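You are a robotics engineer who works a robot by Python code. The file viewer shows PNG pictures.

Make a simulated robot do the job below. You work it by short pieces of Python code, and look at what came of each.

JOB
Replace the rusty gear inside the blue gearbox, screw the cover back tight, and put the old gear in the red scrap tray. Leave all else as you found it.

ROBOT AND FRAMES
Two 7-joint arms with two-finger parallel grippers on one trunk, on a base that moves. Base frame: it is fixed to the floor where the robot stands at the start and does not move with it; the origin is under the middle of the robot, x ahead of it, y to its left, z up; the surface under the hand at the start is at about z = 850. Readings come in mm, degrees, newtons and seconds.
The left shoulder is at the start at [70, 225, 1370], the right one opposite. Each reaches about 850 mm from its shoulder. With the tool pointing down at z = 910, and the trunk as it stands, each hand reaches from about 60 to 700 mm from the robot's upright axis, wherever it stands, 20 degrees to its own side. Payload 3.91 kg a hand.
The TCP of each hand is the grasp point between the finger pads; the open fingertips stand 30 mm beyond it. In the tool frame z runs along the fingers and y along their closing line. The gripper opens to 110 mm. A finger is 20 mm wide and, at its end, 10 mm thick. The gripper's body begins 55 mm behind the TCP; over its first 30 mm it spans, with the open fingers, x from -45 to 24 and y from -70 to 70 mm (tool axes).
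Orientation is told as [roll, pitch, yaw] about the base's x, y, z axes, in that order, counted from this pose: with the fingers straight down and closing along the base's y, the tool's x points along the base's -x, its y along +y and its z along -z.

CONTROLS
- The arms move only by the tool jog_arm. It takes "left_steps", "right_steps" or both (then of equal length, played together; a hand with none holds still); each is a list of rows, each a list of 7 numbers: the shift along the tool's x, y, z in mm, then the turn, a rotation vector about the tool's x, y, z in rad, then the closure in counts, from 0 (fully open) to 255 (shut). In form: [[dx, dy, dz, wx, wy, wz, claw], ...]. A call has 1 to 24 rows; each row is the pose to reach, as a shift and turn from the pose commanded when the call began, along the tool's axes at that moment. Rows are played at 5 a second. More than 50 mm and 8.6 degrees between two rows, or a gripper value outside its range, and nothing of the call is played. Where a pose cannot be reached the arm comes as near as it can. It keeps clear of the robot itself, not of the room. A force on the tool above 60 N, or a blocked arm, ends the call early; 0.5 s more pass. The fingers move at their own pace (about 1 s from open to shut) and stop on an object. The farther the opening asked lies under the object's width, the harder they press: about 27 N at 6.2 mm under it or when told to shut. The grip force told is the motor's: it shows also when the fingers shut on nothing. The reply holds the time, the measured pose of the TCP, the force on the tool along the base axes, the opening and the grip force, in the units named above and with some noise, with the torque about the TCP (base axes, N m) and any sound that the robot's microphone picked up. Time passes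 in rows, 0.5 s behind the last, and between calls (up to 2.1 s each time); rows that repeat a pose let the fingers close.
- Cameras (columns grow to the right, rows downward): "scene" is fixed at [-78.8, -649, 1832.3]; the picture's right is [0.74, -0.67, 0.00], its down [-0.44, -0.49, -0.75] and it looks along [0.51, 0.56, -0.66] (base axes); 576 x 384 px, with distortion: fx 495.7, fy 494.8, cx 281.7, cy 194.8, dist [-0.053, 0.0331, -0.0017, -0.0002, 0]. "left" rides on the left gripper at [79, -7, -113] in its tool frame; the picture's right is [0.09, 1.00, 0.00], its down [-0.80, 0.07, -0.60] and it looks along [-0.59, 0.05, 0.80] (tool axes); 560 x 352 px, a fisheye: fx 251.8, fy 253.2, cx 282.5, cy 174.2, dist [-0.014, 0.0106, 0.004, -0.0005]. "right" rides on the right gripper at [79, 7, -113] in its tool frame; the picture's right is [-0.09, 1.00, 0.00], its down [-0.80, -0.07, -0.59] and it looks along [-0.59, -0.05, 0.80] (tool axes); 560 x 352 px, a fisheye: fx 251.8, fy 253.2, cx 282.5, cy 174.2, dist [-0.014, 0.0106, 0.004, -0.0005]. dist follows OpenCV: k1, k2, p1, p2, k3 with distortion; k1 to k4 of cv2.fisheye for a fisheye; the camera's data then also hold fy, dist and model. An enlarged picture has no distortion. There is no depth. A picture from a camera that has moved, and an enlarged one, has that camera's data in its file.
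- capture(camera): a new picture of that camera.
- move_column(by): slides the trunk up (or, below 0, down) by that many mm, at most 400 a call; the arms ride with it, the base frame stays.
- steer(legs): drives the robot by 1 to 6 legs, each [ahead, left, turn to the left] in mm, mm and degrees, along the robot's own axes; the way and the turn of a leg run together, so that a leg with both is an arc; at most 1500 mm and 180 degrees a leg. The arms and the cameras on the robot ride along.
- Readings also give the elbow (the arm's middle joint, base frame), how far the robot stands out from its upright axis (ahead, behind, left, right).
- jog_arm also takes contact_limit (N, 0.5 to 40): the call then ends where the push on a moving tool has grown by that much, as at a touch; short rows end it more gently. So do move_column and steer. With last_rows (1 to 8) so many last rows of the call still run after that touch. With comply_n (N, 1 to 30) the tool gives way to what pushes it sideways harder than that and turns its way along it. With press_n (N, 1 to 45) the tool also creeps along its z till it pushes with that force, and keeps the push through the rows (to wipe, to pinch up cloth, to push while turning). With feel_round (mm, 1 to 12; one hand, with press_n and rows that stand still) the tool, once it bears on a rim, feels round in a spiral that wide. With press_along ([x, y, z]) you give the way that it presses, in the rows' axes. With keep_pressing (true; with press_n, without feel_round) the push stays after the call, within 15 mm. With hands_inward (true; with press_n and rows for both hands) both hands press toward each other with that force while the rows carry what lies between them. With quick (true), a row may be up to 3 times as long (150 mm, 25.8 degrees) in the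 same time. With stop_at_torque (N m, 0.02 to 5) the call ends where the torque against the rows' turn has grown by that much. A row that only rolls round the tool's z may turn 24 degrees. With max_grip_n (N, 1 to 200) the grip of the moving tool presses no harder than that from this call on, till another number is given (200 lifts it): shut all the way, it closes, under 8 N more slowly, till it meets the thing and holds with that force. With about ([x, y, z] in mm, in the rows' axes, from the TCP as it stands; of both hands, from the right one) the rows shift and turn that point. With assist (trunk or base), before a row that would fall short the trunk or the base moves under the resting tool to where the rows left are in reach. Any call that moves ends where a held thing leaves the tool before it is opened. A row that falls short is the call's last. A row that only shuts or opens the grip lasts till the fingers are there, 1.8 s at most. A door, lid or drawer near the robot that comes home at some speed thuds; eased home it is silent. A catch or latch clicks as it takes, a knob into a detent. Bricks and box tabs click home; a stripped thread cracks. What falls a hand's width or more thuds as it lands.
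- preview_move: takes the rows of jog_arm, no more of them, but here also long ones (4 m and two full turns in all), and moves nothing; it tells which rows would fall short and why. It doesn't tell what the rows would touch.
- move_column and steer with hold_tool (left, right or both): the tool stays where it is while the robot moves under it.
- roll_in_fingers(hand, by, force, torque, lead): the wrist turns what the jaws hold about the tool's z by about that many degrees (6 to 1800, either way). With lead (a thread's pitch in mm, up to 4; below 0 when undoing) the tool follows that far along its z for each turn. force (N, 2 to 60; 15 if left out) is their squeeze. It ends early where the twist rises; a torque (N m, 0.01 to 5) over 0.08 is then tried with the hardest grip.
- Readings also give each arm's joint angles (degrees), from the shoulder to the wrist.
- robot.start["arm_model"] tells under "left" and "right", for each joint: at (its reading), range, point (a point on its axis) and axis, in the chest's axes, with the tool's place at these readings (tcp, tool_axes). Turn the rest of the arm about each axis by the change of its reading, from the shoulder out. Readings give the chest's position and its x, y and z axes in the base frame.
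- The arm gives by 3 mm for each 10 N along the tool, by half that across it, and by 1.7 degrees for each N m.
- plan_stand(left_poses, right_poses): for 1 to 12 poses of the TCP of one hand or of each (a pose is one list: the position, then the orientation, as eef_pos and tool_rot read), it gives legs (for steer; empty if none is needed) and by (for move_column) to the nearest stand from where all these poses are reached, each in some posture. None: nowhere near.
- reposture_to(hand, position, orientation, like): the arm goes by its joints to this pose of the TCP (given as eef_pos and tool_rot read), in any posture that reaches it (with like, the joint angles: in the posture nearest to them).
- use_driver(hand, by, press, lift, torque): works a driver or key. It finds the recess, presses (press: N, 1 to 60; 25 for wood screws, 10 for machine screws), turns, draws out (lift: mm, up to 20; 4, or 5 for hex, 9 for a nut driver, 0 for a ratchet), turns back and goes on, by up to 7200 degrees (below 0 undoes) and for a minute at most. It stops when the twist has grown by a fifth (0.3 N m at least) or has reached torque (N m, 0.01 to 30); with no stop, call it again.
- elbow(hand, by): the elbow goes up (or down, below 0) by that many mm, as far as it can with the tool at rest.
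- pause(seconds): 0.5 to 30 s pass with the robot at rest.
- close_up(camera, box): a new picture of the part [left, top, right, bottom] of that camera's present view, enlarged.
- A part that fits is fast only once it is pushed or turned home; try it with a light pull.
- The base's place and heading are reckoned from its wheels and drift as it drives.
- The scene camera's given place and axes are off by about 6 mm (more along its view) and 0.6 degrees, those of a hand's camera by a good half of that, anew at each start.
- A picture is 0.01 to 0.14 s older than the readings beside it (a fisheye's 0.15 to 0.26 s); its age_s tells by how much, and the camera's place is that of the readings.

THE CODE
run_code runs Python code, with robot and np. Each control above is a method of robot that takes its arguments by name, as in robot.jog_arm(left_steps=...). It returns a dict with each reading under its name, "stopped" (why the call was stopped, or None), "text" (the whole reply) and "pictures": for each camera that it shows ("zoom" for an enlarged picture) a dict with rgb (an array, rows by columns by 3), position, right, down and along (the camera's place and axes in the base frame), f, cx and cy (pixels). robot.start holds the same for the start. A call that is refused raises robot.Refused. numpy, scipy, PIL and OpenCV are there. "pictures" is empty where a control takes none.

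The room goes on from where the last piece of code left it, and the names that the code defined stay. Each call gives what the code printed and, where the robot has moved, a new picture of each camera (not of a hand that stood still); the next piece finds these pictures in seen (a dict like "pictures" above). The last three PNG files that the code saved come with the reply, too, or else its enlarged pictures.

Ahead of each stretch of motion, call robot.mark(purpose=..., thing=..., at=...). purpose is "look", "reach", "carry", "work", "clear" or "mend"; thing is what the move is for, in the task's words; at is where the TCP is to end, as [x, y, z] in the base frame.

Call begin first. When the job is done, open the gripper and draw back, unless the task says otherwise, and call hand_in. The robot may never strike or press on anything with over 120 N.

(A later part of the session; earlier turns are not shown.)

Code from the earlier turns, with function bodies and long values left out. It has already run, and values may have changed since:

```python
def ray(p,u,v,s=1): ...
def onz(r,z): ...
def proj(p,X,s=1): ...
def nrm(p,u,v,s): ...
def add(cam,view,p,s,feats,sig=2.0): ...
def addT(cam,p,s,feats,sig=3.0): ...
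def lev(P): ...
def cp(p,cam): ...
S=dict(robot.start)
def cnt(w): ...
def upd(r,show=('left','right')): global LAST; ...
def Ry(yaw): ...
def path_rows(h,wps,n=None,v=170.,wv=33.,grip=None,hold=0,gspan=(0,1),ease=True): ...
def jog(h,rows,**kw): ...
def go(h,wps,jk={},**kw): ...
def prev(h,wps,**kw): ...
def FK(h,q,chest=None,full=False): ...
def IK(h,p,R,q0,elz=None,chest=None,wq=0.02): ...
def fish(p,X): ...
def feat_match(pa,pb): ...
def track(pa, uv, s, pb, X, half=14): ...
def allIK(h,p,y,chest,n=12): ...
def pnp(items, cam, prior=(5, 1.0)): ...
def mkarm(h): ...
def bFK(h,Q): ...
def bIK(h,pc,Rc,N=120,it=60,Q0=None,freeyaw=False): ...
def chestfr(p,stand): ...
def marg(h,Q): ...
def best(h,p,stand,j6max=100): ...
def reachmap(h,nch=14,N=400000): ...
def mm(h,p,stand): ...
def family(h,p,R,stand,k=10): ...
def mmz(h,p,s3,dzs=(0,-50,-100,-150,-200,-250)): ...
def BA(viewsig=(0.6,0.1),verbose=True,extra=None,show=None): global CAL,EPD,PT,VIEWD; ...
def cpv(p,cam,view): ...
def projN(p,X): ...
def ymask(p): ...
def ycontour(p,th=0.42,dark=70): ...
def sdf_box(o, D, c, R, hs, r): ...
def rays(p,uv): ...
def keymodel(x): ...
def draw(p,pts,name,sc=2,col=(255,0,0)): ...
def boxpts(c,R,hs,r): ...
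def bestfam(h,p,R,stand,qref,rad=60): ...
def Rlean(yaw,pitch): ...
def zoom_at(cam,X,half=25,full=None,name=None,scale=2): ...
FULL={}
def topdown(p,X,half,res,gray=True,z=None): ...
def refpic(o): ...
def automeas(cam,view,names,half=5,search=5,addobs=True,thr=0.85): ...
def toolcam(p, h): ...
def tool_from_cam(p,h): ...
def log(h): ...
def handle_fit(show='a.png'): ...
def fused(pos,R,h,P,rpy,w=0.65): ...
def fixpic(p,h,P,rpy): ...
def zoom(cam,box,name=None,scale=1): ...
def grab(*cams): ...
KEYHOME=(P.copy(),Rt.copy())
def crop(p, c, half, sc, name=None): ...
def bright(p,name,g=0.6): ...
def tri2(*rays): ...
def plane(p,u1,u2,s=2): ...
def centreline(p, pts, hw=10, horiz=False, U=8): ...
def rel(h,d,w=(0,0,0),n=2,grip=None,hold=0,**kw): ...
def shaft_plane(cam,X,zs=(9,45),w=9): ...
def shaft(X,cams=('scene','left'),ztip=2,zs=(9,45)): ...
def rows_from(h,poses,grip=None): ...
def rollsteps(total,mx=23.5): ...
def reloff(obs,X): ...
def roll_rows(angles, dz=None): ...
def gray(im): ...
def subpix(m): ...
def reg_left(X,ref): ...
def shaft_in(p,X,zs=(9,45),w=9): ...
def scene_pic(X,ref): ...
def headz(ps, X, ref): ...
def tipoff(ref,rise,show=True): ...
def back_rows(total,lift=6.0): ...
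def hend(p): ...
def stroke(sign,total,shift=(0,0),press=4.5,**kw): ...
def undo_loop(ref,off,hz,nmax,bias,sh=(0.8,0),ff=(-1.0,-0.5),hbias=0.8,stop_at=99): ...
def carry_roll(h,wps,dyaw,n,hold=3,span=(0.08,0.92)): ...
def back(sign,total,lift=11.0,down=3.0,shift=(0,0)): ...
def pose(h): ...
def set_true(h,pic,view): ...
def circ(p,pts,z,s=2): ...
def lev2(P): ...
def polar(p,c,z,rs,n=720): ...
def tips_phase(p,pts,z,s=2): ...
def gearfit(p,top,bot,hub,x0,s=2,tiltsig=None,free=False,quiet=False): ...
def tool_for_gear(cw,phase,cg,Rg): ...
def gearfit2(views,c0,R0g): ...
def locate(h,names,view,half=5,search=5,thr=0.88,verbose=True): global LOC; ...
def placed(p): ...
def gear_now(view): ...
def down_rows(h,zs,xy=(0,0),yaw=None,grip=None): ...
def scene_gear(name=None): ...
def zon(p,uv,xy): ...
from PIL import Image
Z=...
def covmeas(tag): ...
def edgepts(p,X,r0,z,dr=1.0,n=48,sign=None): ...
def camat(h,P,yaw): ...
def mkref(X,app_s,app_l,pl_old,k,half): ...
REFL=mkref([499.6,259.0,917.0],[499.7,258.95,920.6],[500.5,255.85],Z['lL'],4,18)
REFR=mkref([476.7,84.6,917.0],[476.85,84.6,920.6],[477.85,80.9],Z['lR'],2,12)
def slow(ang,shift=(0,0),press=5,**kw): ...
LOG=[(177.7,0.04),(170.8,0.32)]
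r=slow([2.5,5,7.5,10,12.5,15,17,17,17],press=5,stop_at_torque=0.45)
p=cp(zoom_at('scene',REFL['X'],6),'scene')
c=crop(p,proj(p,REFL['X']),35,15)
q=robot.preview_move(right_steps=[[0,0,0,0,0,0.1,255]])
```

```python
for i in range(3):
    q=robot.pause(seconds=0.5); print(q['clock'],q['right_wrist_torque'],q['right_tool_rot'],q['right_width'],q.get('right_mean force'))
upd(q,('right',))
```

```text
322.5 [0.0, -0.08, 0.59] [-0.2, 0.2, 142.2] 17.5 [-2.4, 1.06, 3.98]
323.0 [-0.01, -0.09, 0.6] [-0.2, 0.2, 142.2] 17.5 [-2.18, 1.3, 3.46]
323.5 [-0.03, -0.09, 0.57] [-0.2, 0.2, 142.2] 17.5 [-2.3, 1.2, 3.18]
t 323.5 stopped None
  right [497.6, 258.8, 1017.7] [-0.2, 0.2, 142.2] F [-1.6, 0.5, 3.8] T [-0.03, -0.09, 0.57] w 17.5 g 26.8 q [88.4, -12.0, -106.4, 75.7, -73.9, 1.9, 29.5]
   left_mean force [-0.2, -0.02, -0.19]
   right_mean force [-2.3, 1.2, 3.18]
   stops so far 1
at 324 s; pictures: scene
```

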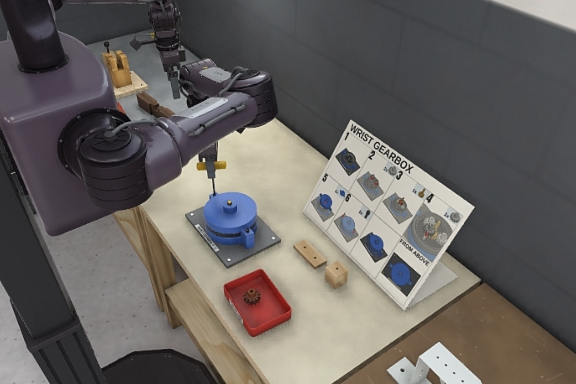

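```python
robot.mark(purpose='clear',thing='left cover screw',at=[499,259,1030])
r=jog('right',roll_rows([2,4,4],dz=[-0.4,-0.8,-0.8]))
```

```text
t 324.3 stopped None
  right [498.8, 258.9, 1019.4] [-0.2, -0.2, 144.9] F [-1.5, 0.5, 3.3] T [0.05, 0.04, 0.06] w 17.1 g 26.9 q [90.9, -12.4, -109.4, 76.7, -70.6, 5.2, 28.3]
   right joints allow a turn about the tool's z of [150.0, -110.0]
   stops so far 1
at 324 s; pictures: scene
```

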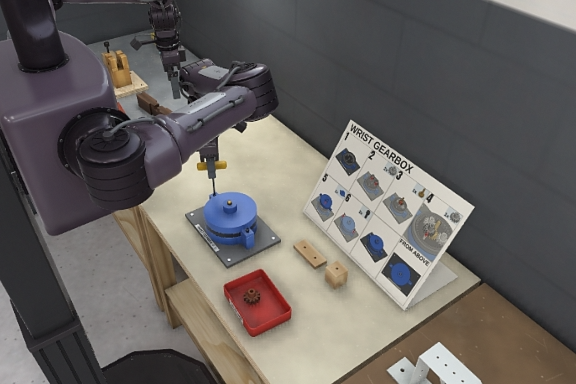

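```python
r=jog('right',roll_rows([1,1.5,1.5,1.5,1.5],dz=[-1.5,-4,-8,-13,-18]),contact_limit=12)
grab('left','scene')
pl=cp(zoom_at('left',REFL['X'],8),'left'); ps=cp(zoom_at('scene',REFL['X'],10),'scene')
ims=[]
for p in (pl,ps):
    I=topdown(p,REFL['X']+([0.5,-2.0,0] if p is pl else [0,0,0]),9,0.035)
    ims.append((255*(np.clip(I,0,255)/255.)**0.45).astype(np.uint8))
Image.fromarray(np.hstack(ims)).save('a.png')
c=crop(pl,proj(pl,REFL['X']+[0,-2.5,0]),90,6); bright(c,'b.png',0.5)
```

```text
t 325.8 stopped None
  right [499.4, 257.7, 1035.4] [-0.1, 0.0, 146.4] F [0.0, 0.5, -0.3] T [-0.01, -0.01, -0.01] w 17.1 g 27.0 q [92.8, -12.1, -108.0, 77.9, -72.2, 6.3, 27.5]
   right joints allow a turn about the tool's z of [150.0, -120.0]
   stops so far 1
at 326 s; pictures: scene, right, a.png, b.png
```

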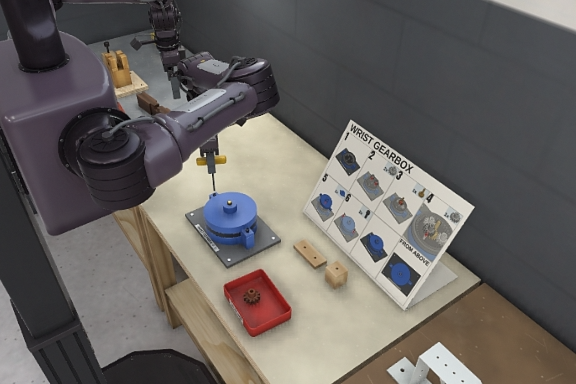

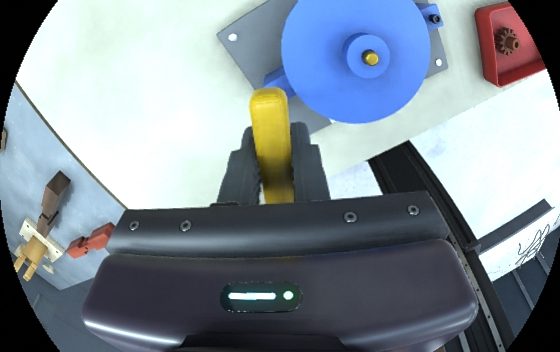

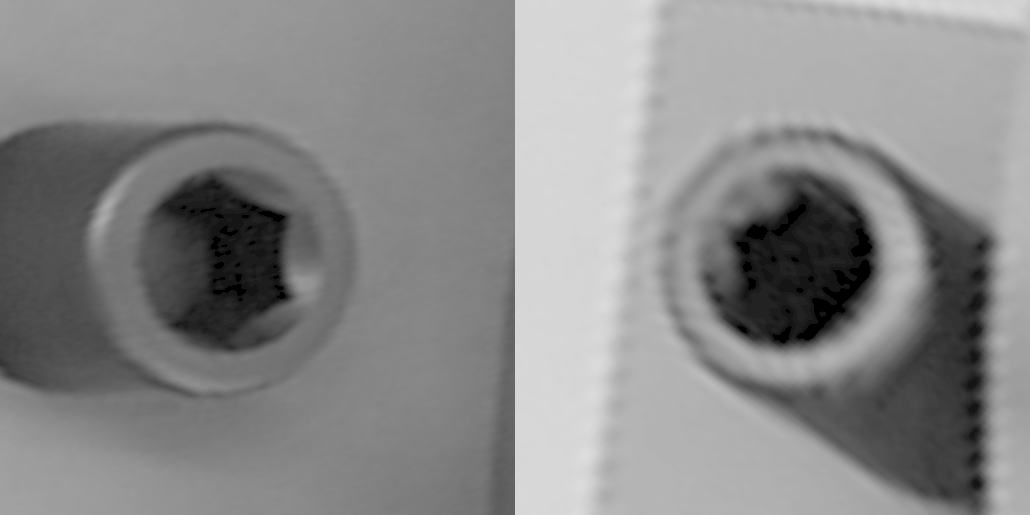

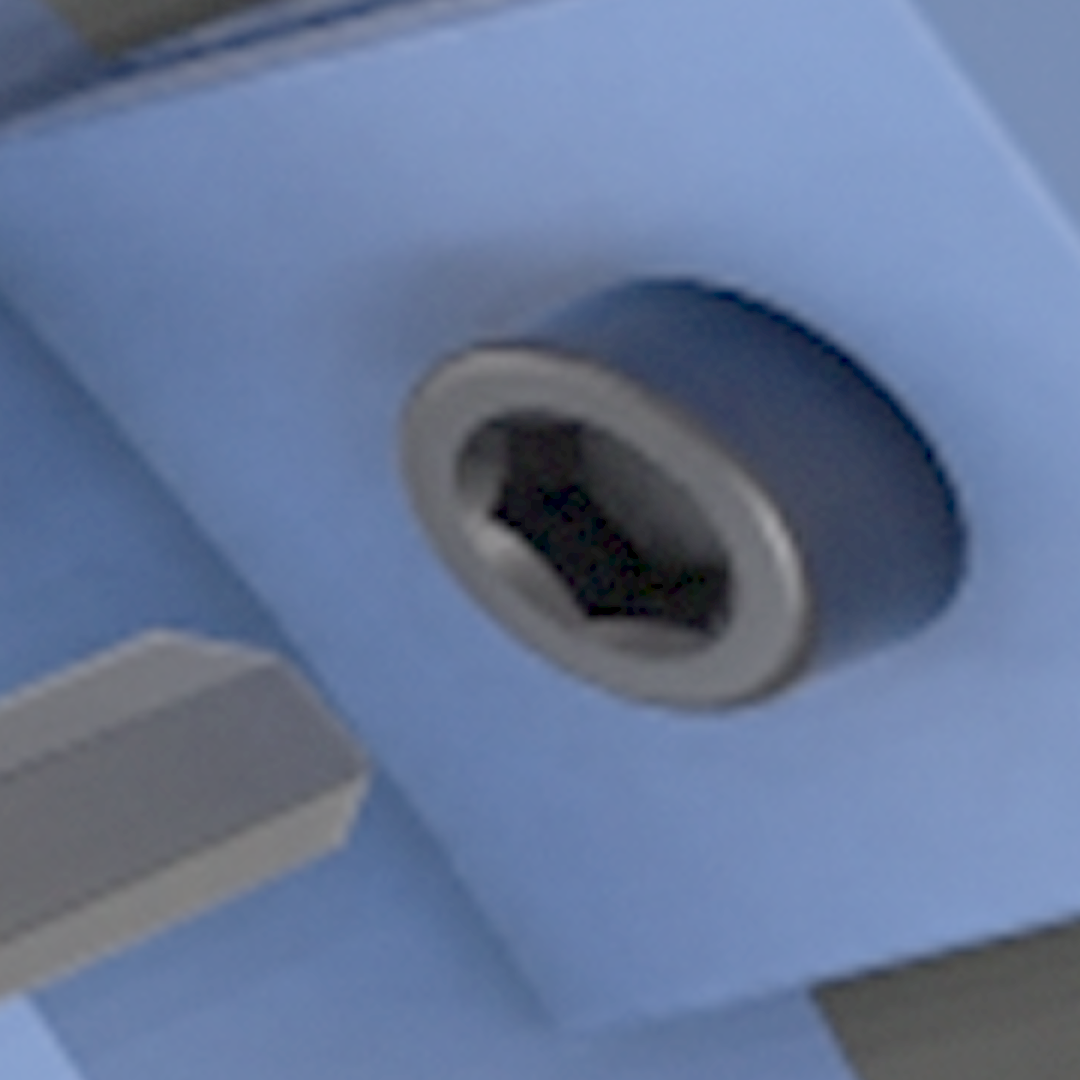

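```python
print([k for k in S.keys() if not k.startswith(('left','right'))])
rows=carry_roll('right',[(497,240,1068),(488,171,1080),(479,102,1066),(476.6,85,1045),(476.6,84.4,1031)],331-S['right_tool_rot'][2],13,hold=4)
print(np.round(rows,2).tolist()); pv=robot.preview_move(right_steps=rows)['text']; print(pv[:300])
if 'every row' in pv:
    robot.mark(purpose='reach',thing='right cover screw',at=[476.6,84.4,1024])
    r=jog('right',rows,quick=True)
    REFR['z0']=8
    o=tipoff(REFR,3.8)
```

```text
['stopped', 'text', 'clock', 'trunk travel left (down, up)', 'robot x, y, heading', 'stands out', 'chest position', 'chest axes', 'pictures', 'arm_model', 'stops so far', 'stopped in leg 1', 'turned', 'stopped in row 6 (left hand)', 'stopped in row 5 (left hand)', 'stopped in row 11 (left hand)', 'stopped in row 17 (left hand)', 'stopped in row 13 (right hand)']
[[1.1, 2.29, -9.32, 0.0, 0.0, -0.0, 255.0], [4.07, 8.37, -23.99, 0.0, 0.0, -0.11, 255.0], [9.11, 18.71, -34.01, 0.0, 0.0, -0.44, 255.0], [17.01, 34.81, -39.31, 0.0, 0.0, -0.78, 255.0], [26.97, 55.03, -43.04, 0.0, 0.0, -1.11, 255.0], [36.97, 75.37, -44.7, 0.0, 0.0, -1.44, 255.0], [46.5, 94.72, -43.69, 0.0, 0.0, -1.78, 255.0], [56.44, 114.9, -40.04, 0.0, 0.0, -2.11, 255.0], [65.25, 132.85, -34.53, 0.0, 0.0, -2.44, 255.0], [71.76, 146.35, -26.76, 0.0, 0.0, -2.78, 255.0], [76.35, 156.0, -12.36, 0.0, 0.0, -3.11, 255.0], [76.85, 156.86, -1.77, 0.0, 0.0, -3.22, 255.0], [76.91, 156.97, 4.13, 0.0, 0.0, -3.22, 255.0], [76.91, 156.97, 4.13, 0.0, 0.0, -3.22, 255.0], [76.91, 156.97, 4.13, 0.0, 0.0, -3.22, 255.0], [76.91, 156.97, 4.13, 0.0, 0.0, -3.22, 255.0], [76.91, 156.97, 4.13, 0.0, 0.0, -3.22, 255.0]]
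every row is in reach
t 329.4 stopped None
  right [477.6, 86.1, 1032.0] [0.0, 0.0, -29.0] F [0.1, 0.3, -0.2] T [0.01, -0.02, 0.0] w 17.1 g 27.3 q [117.8, 5.5, -137.0, 110.9, -40.6, 12.2, -148.7]
   left_mean force [-0.1, 0.14, 0.07]
   right_mean force [-0.35, 0.09, -0.14]
   right joints allow a turn about the tool's z of [340.0, -30.0]
   stops so far 1
  tip xy [0.77 0.77] per cam [-0.15  0.72] lean [-0.007  0.017] [(0.85, 5.0), (0.92, 5.6)] head rise (3.95, 162)
at 329 s; pictures: scene, right, a.png
```

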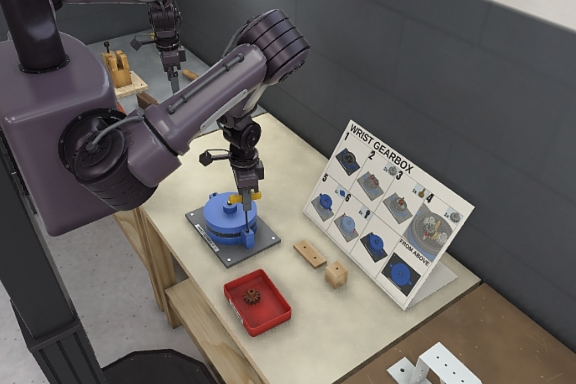

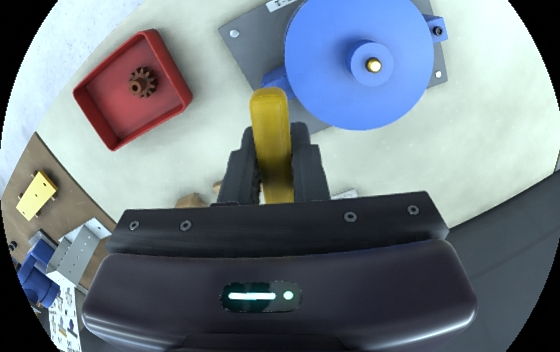

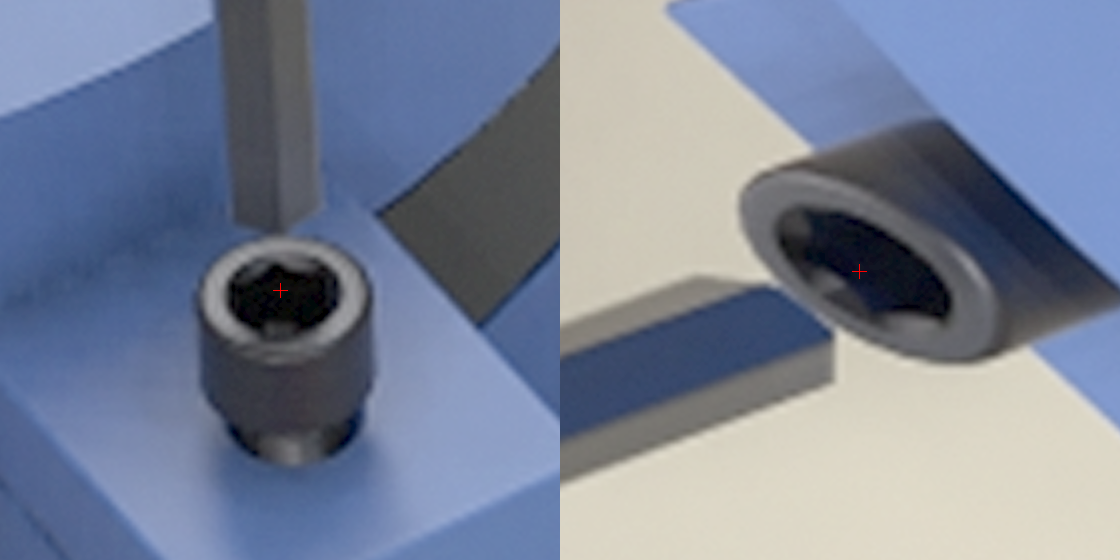

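```python
ps=scene_pic(REFR['X'],REFR); REFR['sshift']=REFR['sshift']+np.array([0.9/ps['f'],0])
r=rel('right',(-0.6,-0.85,-2.5),n=2,hold=4)
REFR['z0']=7
o=tipoff(REFR,3.8)
```

```text
t 330.7 stopped None
  right [477.2, 83.8, 1029.4] [0.0, 0.0, -29.0] F [-0.2, -1.3, -0.7] T [-0.03, 0.02, -0.03] w 17.1 g 26.8 q [117.6, 5.6, -137.3, 111.0, -40.5, 11.8, -148.8]
   left_mean force [-0.31, -0.12, 0.05]
   right_mean force [0.02, 0.02, -0.45]
   right joints allow a turn about the tool's z of [340.0, -30.0]
   stops so far 1
  tip xy [-0.31 -0.43] per cam [-0.01 -0.28] lean [-0.007  0.021] [(0.83, 5.1), (0.92, 5.6)] head rise (3.9, 171)
at 331 s; pictures: scene, a.png
```

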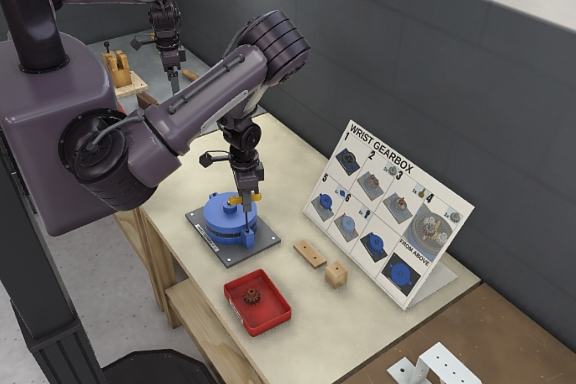

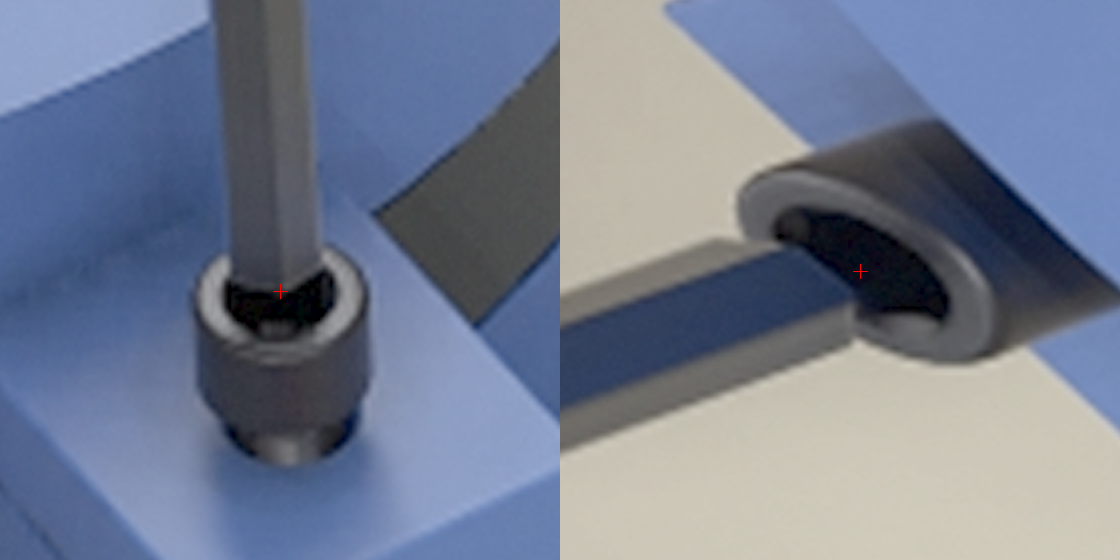

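```python
robot.mark(purpose='work',thing='right cover screw',at=[476.6,84.4,1019])
def runin(ref,o,n,total=303):
    for k in range(n):
        h0=o[1]; off=o[0]
        if np.linalg.norm(off)>2.0: print('tip too far off'); return o
        r=stroke(-1,total,shift=tuple(-0.9*off),stop_at_torque=0.3)
        o=tipoff(ref,h0-0.8)
        if r['stopped'] is not None or h0-o[1]<0.45 or abs(S['right_wrist_torque'][2])>0.12: print('check'); return o
        r=back(-1,total)
        o=tipoff(ref,o[1])
    return o
o=runin(REFR,o,2)
```

```text
t 335.2 stopped None
  right [477.5, 84.3, 1021.7] [0.2, 0.2, 27.9] F [-0.3, 0.5, 5.1] T [0.0, 0.11, 0.05] w 17.1 g 26.7 q [80.2, 23.1, -95.7, 103.7, -82.8, -11.0, 135.9]
   right joints allow a turn about the tool's z of [30.0, -330.0]
   stops so far 1
  tip xy [-0.03 -0.3 ] per cam [-0.15 -0.01] lean [-0.012 -0.006] [(0.84, 5.0), (0.91, 5.6)] head rise (3.1, 176)
t 339.3 stopped None
  right [477.9, 84.2, 1030.2] [0.0, 0.0, -28.8] F [0.5, -0.7, -0.4] T [-0.01, -0.01, 0.01] w 17.1 g 27.0 q [116.4, 6.7, -136.1, 110.8, -42.2, 11.1, -149.8]
   left_mean force [0.07, 0.31, -0.06]
   right_mean force [-0.09, 0.13, -0.51]
   right joints allow a turn about the tool's z of [340.0, -30.0]
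   stops so far 1
  tip xy [ 1.05 -0.05] per cam [-0.87  1.06] lean [-0.015  0.02 ] [(0.81, 5.0), (0.92, 5.6)] head rise (3.1, 170)
t 343.8 stopped None
  right [476.2, 84.8, 1021.6] [0.0, 0.1, 28.0] F [-1.0, 0.3, 3.4] T [-0.02, 0.03, 0.01] w 17.1 g 26.9 q [79.5, 23.2, -95.2, 103.8, -83.2, -11.7, 135.8]
   right joints allow a turn about the tool's z of [30.0, -330.0]
   stops so far 1
  tip xy [-0.05 -0.36] per cam [-0.17 -0.03] lean [-0.018 -0.008] [(0.82, 5.0), (0.9, 5.6)] head rise (2.35, 174)
t 347.8 stopped None
  right [474.5, 85.8, 1028.8] [-0.1, -0.1, -28.8] F [0.1, 0.1, 0.1] T [0.02, 0.01, 0.03] w 17.5 g 26.8 q [115.2, 7.8, -134.7, 111.0, -43.9, 10.1, -150.5]
   left_mean force [-0.14, -0.25, 0.22]
   right_mean force [-0.11, -0.01, -0.63]
   right joints allow a turn about the tool's z of [340.0, -30.0]
   stops so far 1
  tip xy [-1.13  0.2 ] per cam [ 1.02 -1.13] lean [-0.017  0.021] [(0.83, 5.0), (0.91, 5.6)] head rise (2.4, 160)
at 348 s; pictures: scene, a.png
```

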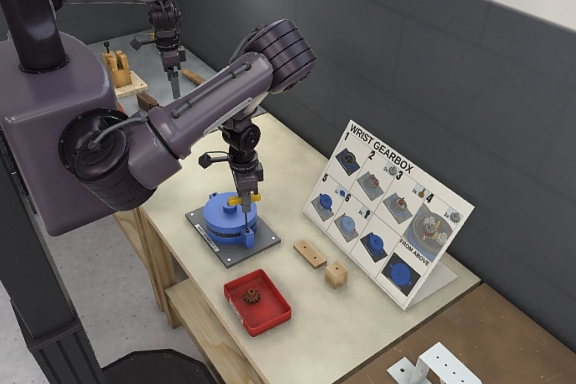

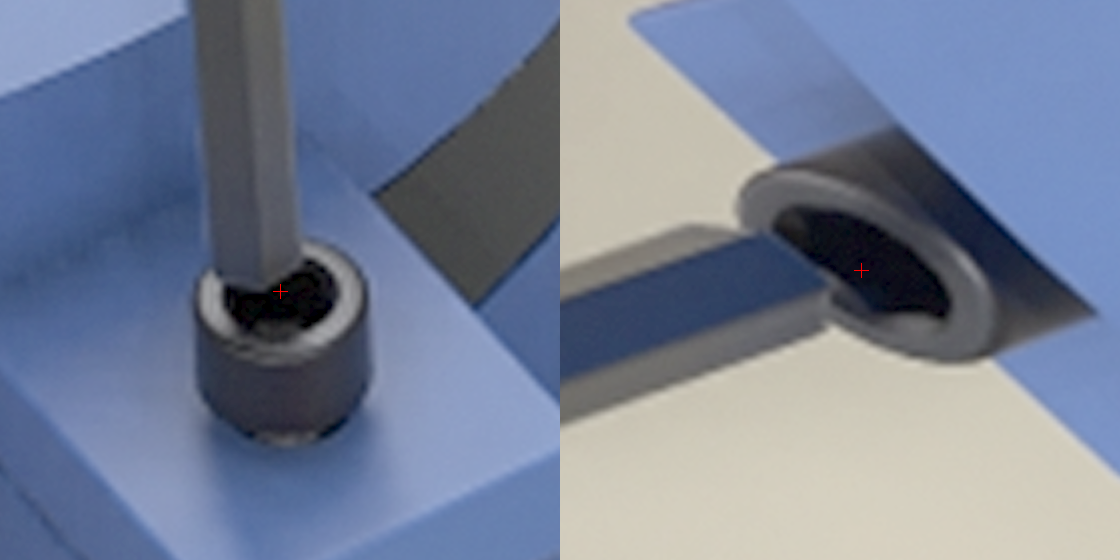

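```python
o=runin(REFR,o,2)
```

```text
t 352.2 stopped None
  right [477.2, 84.5, 1020.2] [0.0, 0.1, 27.9] F [-0.7, -0.1, 3.5] T [0.0, 0.09, -0.01] w 17.5 g 26.8 q [78.6, 23.4, -94.3, 103.7, -83.7, -12.4, 135.4]
   right joints allow a turn about the tool's z of [30.0, -330.0]
   stops so far 1
  tip xy [-0.07 -0.39] per cam [-0.18 -0.04] lean [-0.016 -0.001] [(0.81, 5.0), (0.9, 5.6)] head rise (1.55, 173)
t 356.3 stopped None
  right [478.4, 85.0, 1027.0] [-0.2, -0.1, -28.8] F [-0.1, 0.1, -0.2] T [0.03, 0.0, -0.02] w 17.5 g 26.8 q [114.0, 8.3, -133.7, 110.2, -45.4, 9.8, -151.3]
   left_mean force [0.05, -0.29, -0.08]
   right_mean force [0.06, -0.16, -0.01]
   right joints allow a turn about the tool's z of [340.0, -30.0]
   stops so far 1
  tip xy [1.32 0.94] per cam [-0.48  1.27] lean [-0.017  0.014] [(0.83, 5.0), (0.92, 5.6)] head rise (1.55, 167)
t 360.9 stopped None
  right [476.1, 84.5, 1020.5] [-0.2, -0.3, 27.9] F [-1.1, 1.4, 3.7] T [0.07, 0.06, 0.06] w 17.5 g 26.9 q [77.9, 23.5, -93.7, 104.0, -84.3, -13.3, 135.7]
   right joints allow a turn about the tool's z of [30.0, -330.0]
   stops so far 1
  tip xy [-0.06 -0.21] per cam [-0.08 -0.05] lean [-0.009  0.014] [(0.81, 4.9), (0.93, 5.5)] head rise (0.7, 172)
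t 365.0 stopped None
  right [476.9, 84.4, 1026.3] [0.0, -0.2, -28.7] F [-1.0, 0.3, -0.3] T [0.02, 0.01, -0.01] w 17.5 g 26.9 q [115.2, 7.5, -135.0, 110.6, -43.7, 10.1, -150.5]
   left_mean force [0.09, -0.37, -0.01]
   right_mean force [0.1, -0.33, -0.69]
   right joints allow a turn about the tool's z of [340.0, -30.0]
   stops so far 1
  tip xy [1.07 0.12] per cam [-0.78  1.06] lean [-0.021  0.015] [(0.83, 4.9), (0.91, 5.6)] head rise (0.75, 168)
at 365 s; pictures: scene, a.png
```

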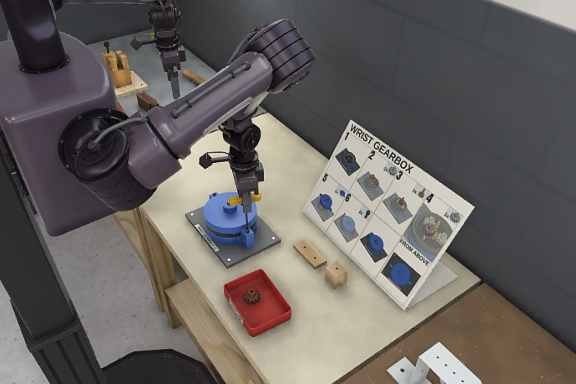

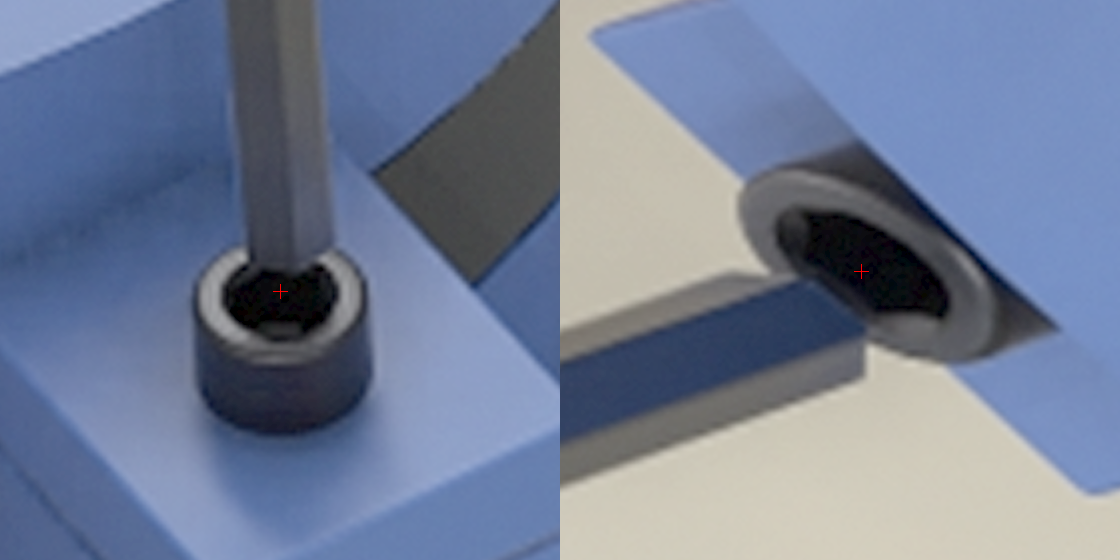

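```python
r=stroke(-1,220,shift=tuple(-0.9*o[0]),stop_at_torque=0.25)
o=tipoff(REFR,0.2)
if r['stopped'] is None and o[1]<0.45 and abs(S['right_wrist_torque'][2])<0.12:
    r=back(-1,123,lift=10,down=2.5)
    o=tipoff(REFR,0.2)
```

```text
t 368.9 stopped None
  right [476.2, 83.6, 1020.1] [-0.4, 0.3, 111.0] F [1.5, -1.0, 3.8] T [-0.03, -0.12, 0.04] w 17.5 g 27.2 q [86.9, 22.1, -104.2, 105.7, -75.9, -7.7, 55.4]
   right joints allow a turn about the tool's z of [120.0, -250.0]
   stops so far 1
  tip xy [ 0.08 -0.38] per cam [-0.29  0.1 ] lean [0.    0.007] [(0.76, 5.6), (0.85, 5.1)] head rise (0.1, 163)
t 371.6 stopped None
  right [475.3, 84.5, 1026.1] [0.2, -0.1, -125.8] F [-0.1, 0.1, -0.4] T [0.0, 0.01, 0.02] w 17.5 g 27.3 q [105.5, 15.0, -123.5, 109.2, -57.9, 4.7, -59.7]
   left_mean force [-0.01, -0.1, -0.02]
   right_mean force [-0.1, 0.06, -0.1]
   right joints allow a turn about the tool's z of [240.0, -120.0]
   stops so far 1
  tip xy [-0.66 -0.28] per cam [ 0.36 -0.64] lean [0.01  0.036] [(0.75, 5.6), (0.91, 5.0)] head rise (0.15, 166)
at 372 s; pictures: scene, right, a.png
```

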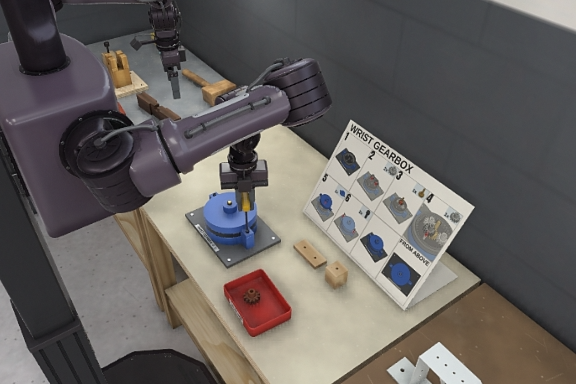

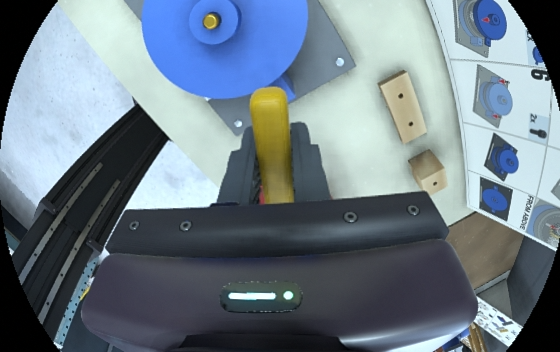

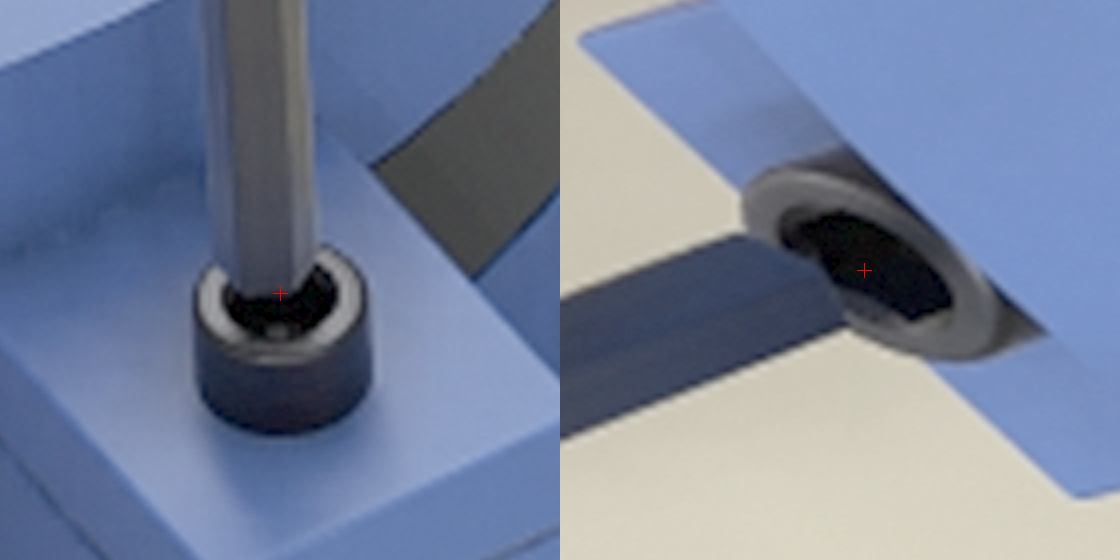

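```python
r=slow([0,0,2,5,11]+list(11+7*np.arange(1,20)),shift=(0.6,0.25),stop_at_torque=0.25)
LOGR=[(S['right_tool_rot'][2],S['right_wrist_torque'][2])]
o=tipoff(REFR,0.0)
```

```text
t 376.5 stopped stopped in row 21 (right hand): the torque grew by the amount asked; the commanded pose is now the measured one
  right [477.0, 85.0, 1017.9] [0.1, 0.5, 117.9] F [0.1, 0.3, -1.6] T [0.02, 0.07, 0.0] w 17.1 g 26.7 q [90.1, 20.9, -107.3, 105.9, -73.6, -5.0, 49.9]
   right joints allow a turn about the tool's z of [120.0, -240.0]
   stops so far 1
   stopped in row 21 (right hand) the torque grew by the amount asked; the commanded pose is now the measured one
  tip xy [ 0.01 -0.4 ] per cam [-0.25  0.03] lean [0.004 0.006] [(0.76, 5.5), (0.93, 4.9)] head rise (-0.15, 162)
at 376 s; pictures: scene, right, a.png
```

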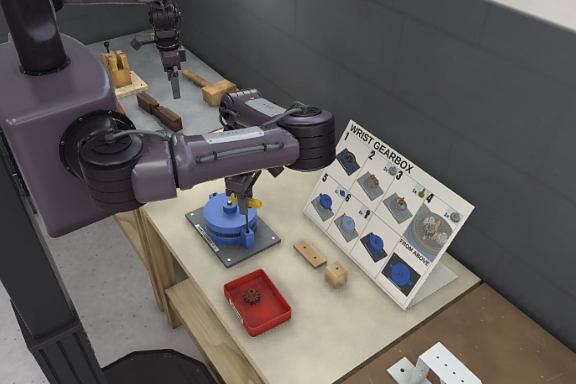

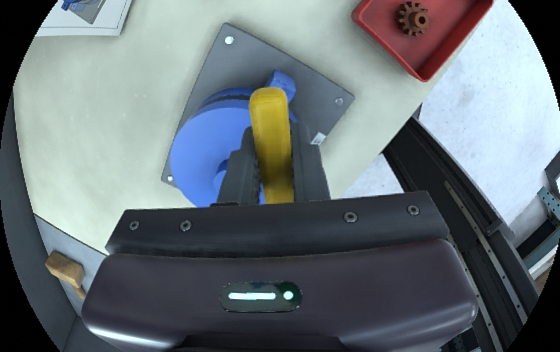

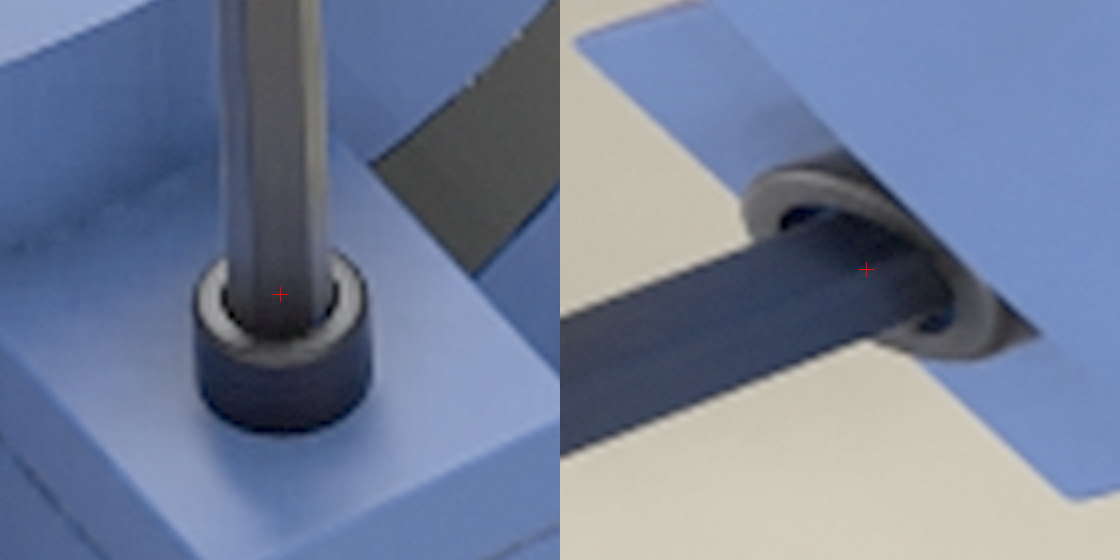

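```python
for ang in ([2.5,5,7.5,10,12,12],[2,4,6,6],[2,4,6,6]):
    r=slow(ang,press=5,stop_at_torque=0.7)
    LOGR.append((S['right_tool_rot'][2],S['right_wrist_torque'][2]))
    if r['stopped'] or LOGR[-1][1]>0.55: break
print(LOGR,LOG)
Z['h']=zoom('right',[215,75,335,215],'zr.png',1)
```

```text
t 378.6 stopped None
  right [477.0, 85.3, 1017.9] [-0.1, 0.5, 106.3] F [-0.6, 1.4, 4.1] T [-0.11, 0.06, 0.29] w 17.1 g 27.5 q [88.7, 21.2, -105.8, 105.5, -74.9, -5.9, 60.9]
   right joints allow a turn about the tool's z of [110.0, -250.0]
   stops so far 1
t 379.6 stopped None
  right [476.8, 85.4, 1017.9] [-0.4, 0.5, 100.8] F [-0.5, 0.7, 3.8] T [-0.05, 0.16, 0.46] w 17.1 g 26.5 q [88.1, 21.4, -105.1, 105.6, -75.5, -6.5, 66.3]
   right joints allow a turn about the tool's z of [100.0, -260.0]
   stops so far 1
t 380.7 stopped None
  right [477.0, 85.5, 1017.9] [-0.3, 0.6, 94.5] F [1.0, 0.1, 6.1] T [-0.08, 0.14, 0.46] w 17.2 g 26.8 q [87.4, 21.5, -104.3, 105.3, -76.2, -6.9, 72.2]
   right joints allow a turn about the tool's z of [100.0, -260.0]
   stops so far 1
[(117.9, 0.0), (106.3, 0.29), (100.8, 0.46), (94.5, 0.46)] [(177.7, 0.04), (170.8, 0.32), (158.8, 0.54), (142.2, 0.57)]
at 381 s; pictures: scene, right, zr.png
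```

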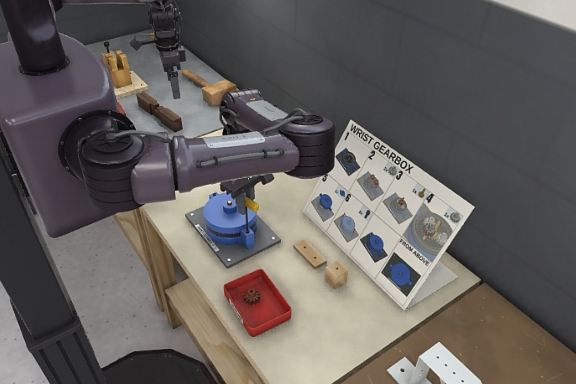

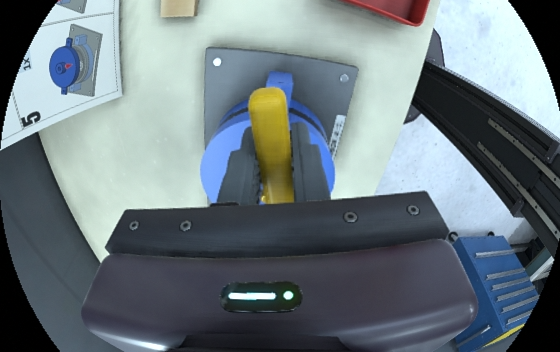

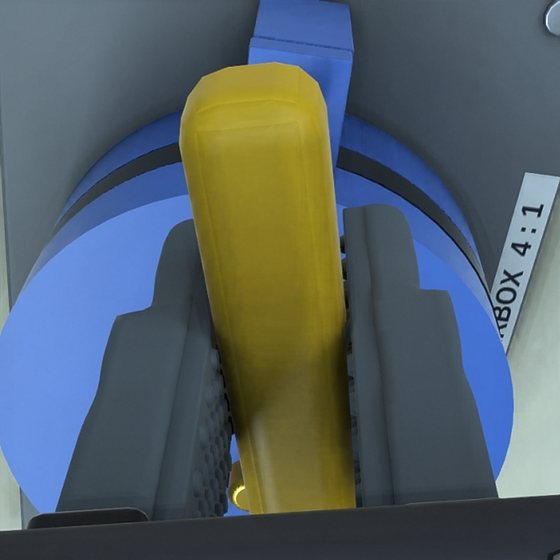

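```python
r=slow([2,4,6,8,10,12,14,14,14],press=5,stop_at_torque=0.3)
LOGR.append((S['right_tool_rot'][2],S['right_wrist_torque'][2])); print(LOGR)
print(KEYHOME)
```

```text
t 383.0 stopped None
  right [477.4, 85.5, 1017.7] [-0.3, 0.4, 80.8] F [-0.9, 0.6, 3.3] T [0.2, 0.2, 0.57] w 17.9 g 27.5 q [85.8, 22.0, -102.4, 105.0, -77.6, -7.8, 85.3]
   left_mean force [-0.08, -0.51, 0.01]
   right_mean force [0.46, 0.54, 4.92]
   right joints allow a turn about the tool's z of [80.0, -280.0]
   stops so far 1
[(117.9, 0.0), (106.3, 0.29), (100.8, 0.46), (94.5, 0.46), (80.8, 0.57)]
(array([ 566.4, -147.8,  961. ]), array([[-0.12531777, -0.99206471,  0.01015216],
       [-0.99199231,  0.1251335 , -0.01711349],
       [ 0.01570732, -0.01221549, -0.99980201]]))
at 383 s; pictures: scene, right
```

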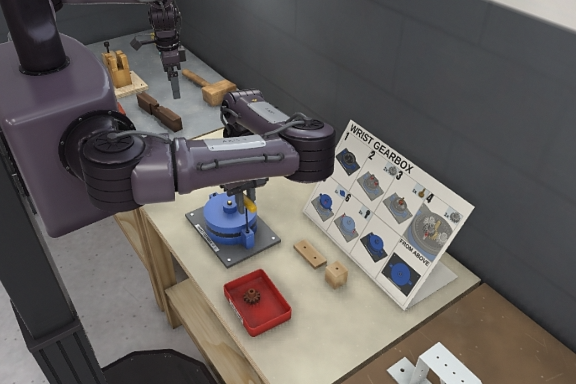

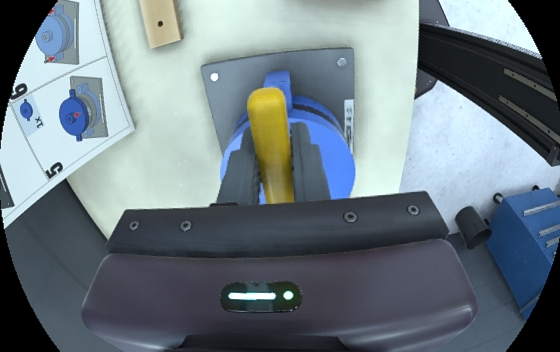

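```python
robot.mark(purpose='clear',thing='right cover screw',at=[477,85,1030])
r=jog('right',roll_rows([2.5,5,6,6,6],dz=[-0.3,-0.8,-2,-6,-13]),contact_limit=12)
if r['stopped'] is None:
    P0=pose('right')[0]
    rows=path_rows('right',[(P0+[5,-22,14],85),((555,-125,1036),83),((566.5,-151.7,1013),82.8)],v=170,hold=4)
    pv=robot.preview_move(right_steps=rows)['text']; print(len(rows),pv[:200])
    if 'every row' in pv:
        robot.mark(purpose='carry',thing='hex key',at=[566.5,-151.7,962])
        r=jog('right',rows)
        grab('scene','left','right')
        Z['sk']=zoom_at('scene',PT['khole']+[0,0,10],16,name='zs.png')
        print(fish(cp(FULL['left'],'left'),PT['khole']))
        try: Z['lk']=zoom_at('left',PT['khole']+[0,0,10],10,name='zl.png')
        except Exception as e: print(e)
```

```text
t 384.6 stopped None
  right [475.9, 86.2, 1031.3] [-0.4, 0.5, 85.7] F [1.3, 0.2, -0.8] T [0.01, -0.01, 0.02] w 17.3 g 27.1 q [92.6, 20.8, -107.9, 107.3, -73.4, -3.2, 83.5]
   right joints allow a turn about the tool's z of [90.0, -270.0]
   stops so far 1
14 every row is in reach
t 387.6 stopped None
  right [565.9, -152.8, 1011.1] [0.0, 0.1, 82.8] F [0.3, -0.3, -0.7] T [0.02, -0.03, -0.03] w 17.3 g 27.2 q [98.1, 44.2, -120.9, 89.0, -64.6, 6.1, 45.3]
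   left_mean force [-0.06, -0.09, -0.01]
   right_mean force [-0.34, 0.06, -0.54]
   right joints allow a turn about the tool's z of [130.0, -220.0]
   stops so far 1
[ 40.89692533 190.1667913 ]
at 388 s; pictures: scene, right, zs.png, zl.png
```

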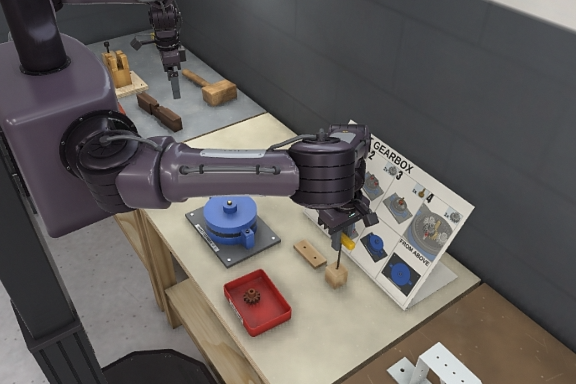

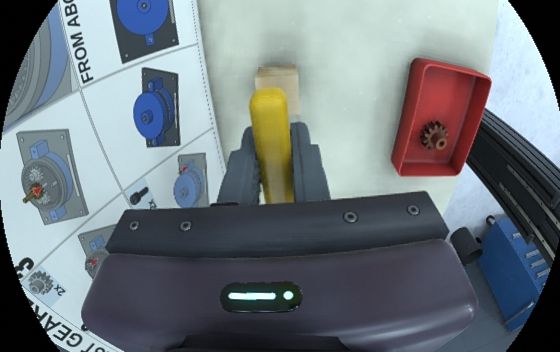

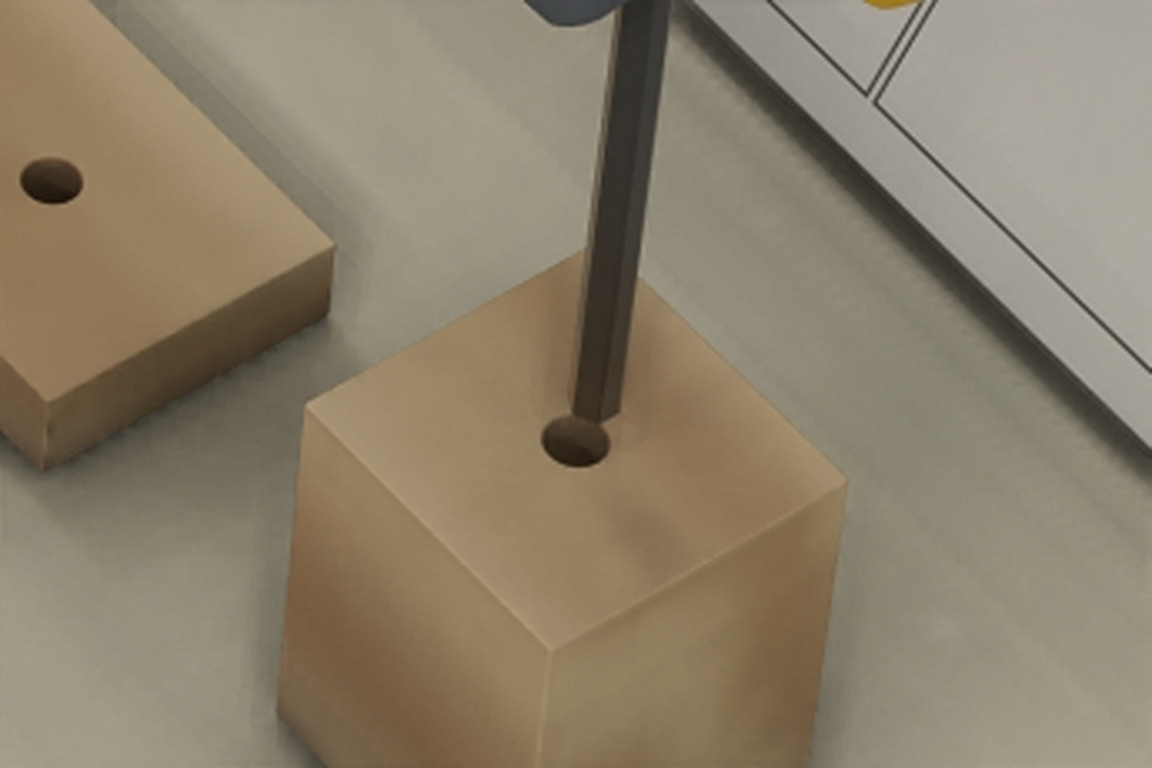

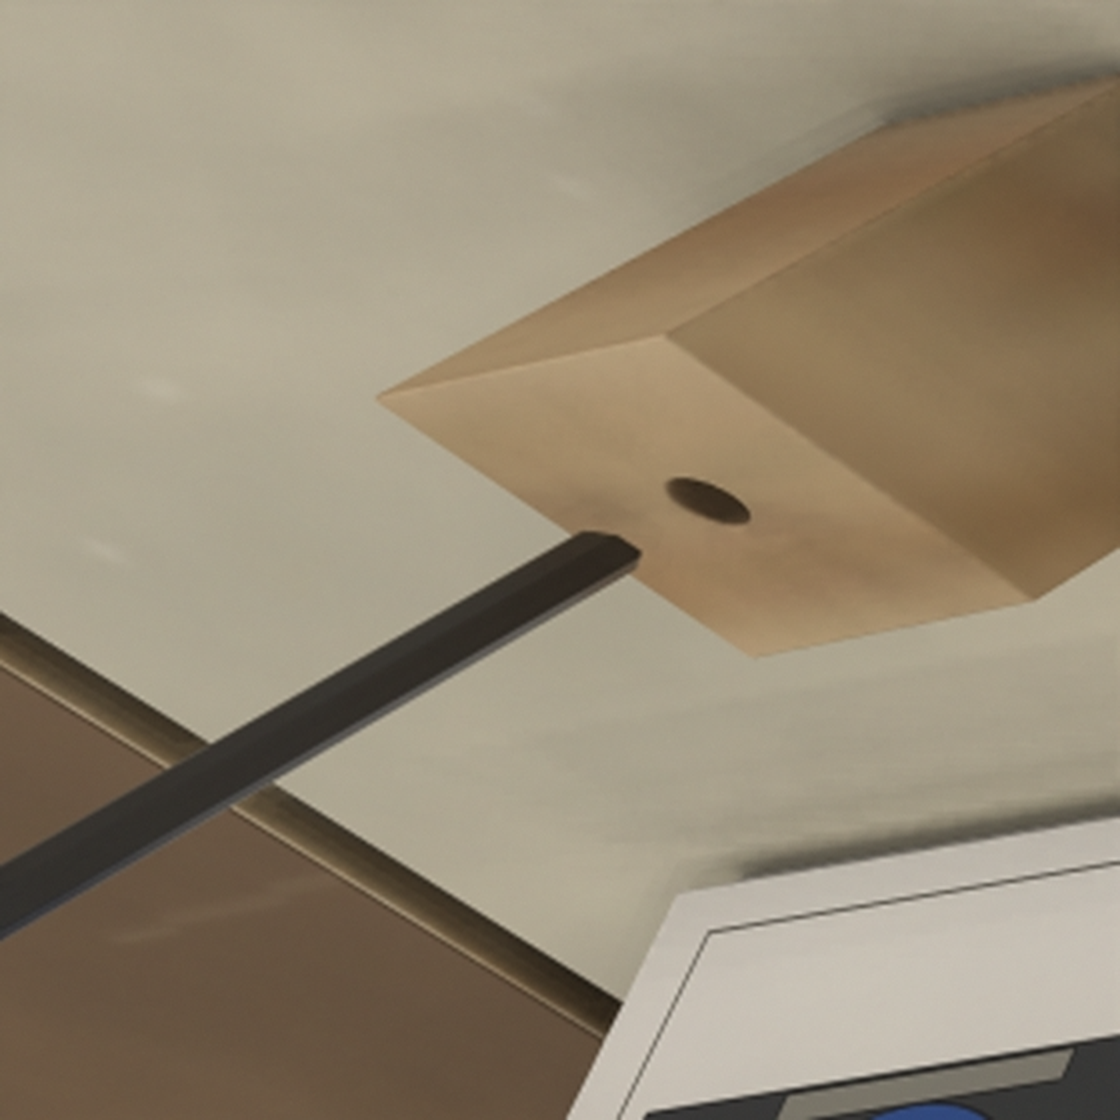

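```python
ps=cp(Z['sk'],'scene'); pl=cp(Z['lk'],'left')
x=reloff([(ps,(595/2,407/2),(575/2,441/2)),(pl,(604/2,548/2),(708/2,501/2))],PT['khole'])
for p,h in ((ps,(575,441)),(pl,(708,501))):
    Xh=onz(ray(p,*h,2),899.3); m=shaft_in(p,Xh,(9,45)); print(Xh,m)
```

```text
tip-head [-0.66 -2.47  7.87] res [-0.06  0.06  0.02  0.15]
[ 566.7 -151.3  899.3] {'e': array([-0.61070462,  0.79185849,  0.        ]), 'off': np.float64(-1.7249999999999304), 'slope': np.float64(-0.003999999999999962), 'w': 4.75, 'score': np.float64(0.8151375569195316), 'z0': 9}
[ 567.4 -150.7  899.3] {'e': array([ 0.9961035 ,  0.08819194, -0.        ]), 'off': np.float64(-0.724999999999921), 'slope': np.float64(4.163336342344337e-17), 'w': 5.45, 'score': np.float64(0.8407189394465374), 'z0': 9}
at 388 s; pictures: none, as the robot has not moved
```

```python
r=rel('right',(0.45,2.2,-3.5),n=2,hold=4)
grab('scene','left')
Z['sk']=zoom_at('scene',PT['khole']+[0,0,10],16,name='zs.png'); Z['lk']=zoom_at('left',PT['khole']+[0,0,10],10,name='zl.png')
```

```text
t 388.8 stopped None
  right [567.8, -150.2, 1007.2] [0.0, 0.1, 82.8] F [0.0, 0.7, -0.8] T [0.0, -0.01, 0.02] w 17.3 g 27.0 q [97.5, 43.7, -120.9, 88.6, -64.2, 5.9, 45.4]
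   left_mean force [0.06, -0.08, -0.14]
   right_mean force [0.03, 0.26, -0.59]
   right joints allow a turn about the tool's z of [130.0, -220.0]
   stops so far 1
at 389 s; pictures: scene, right, zs.png, zl.png
```

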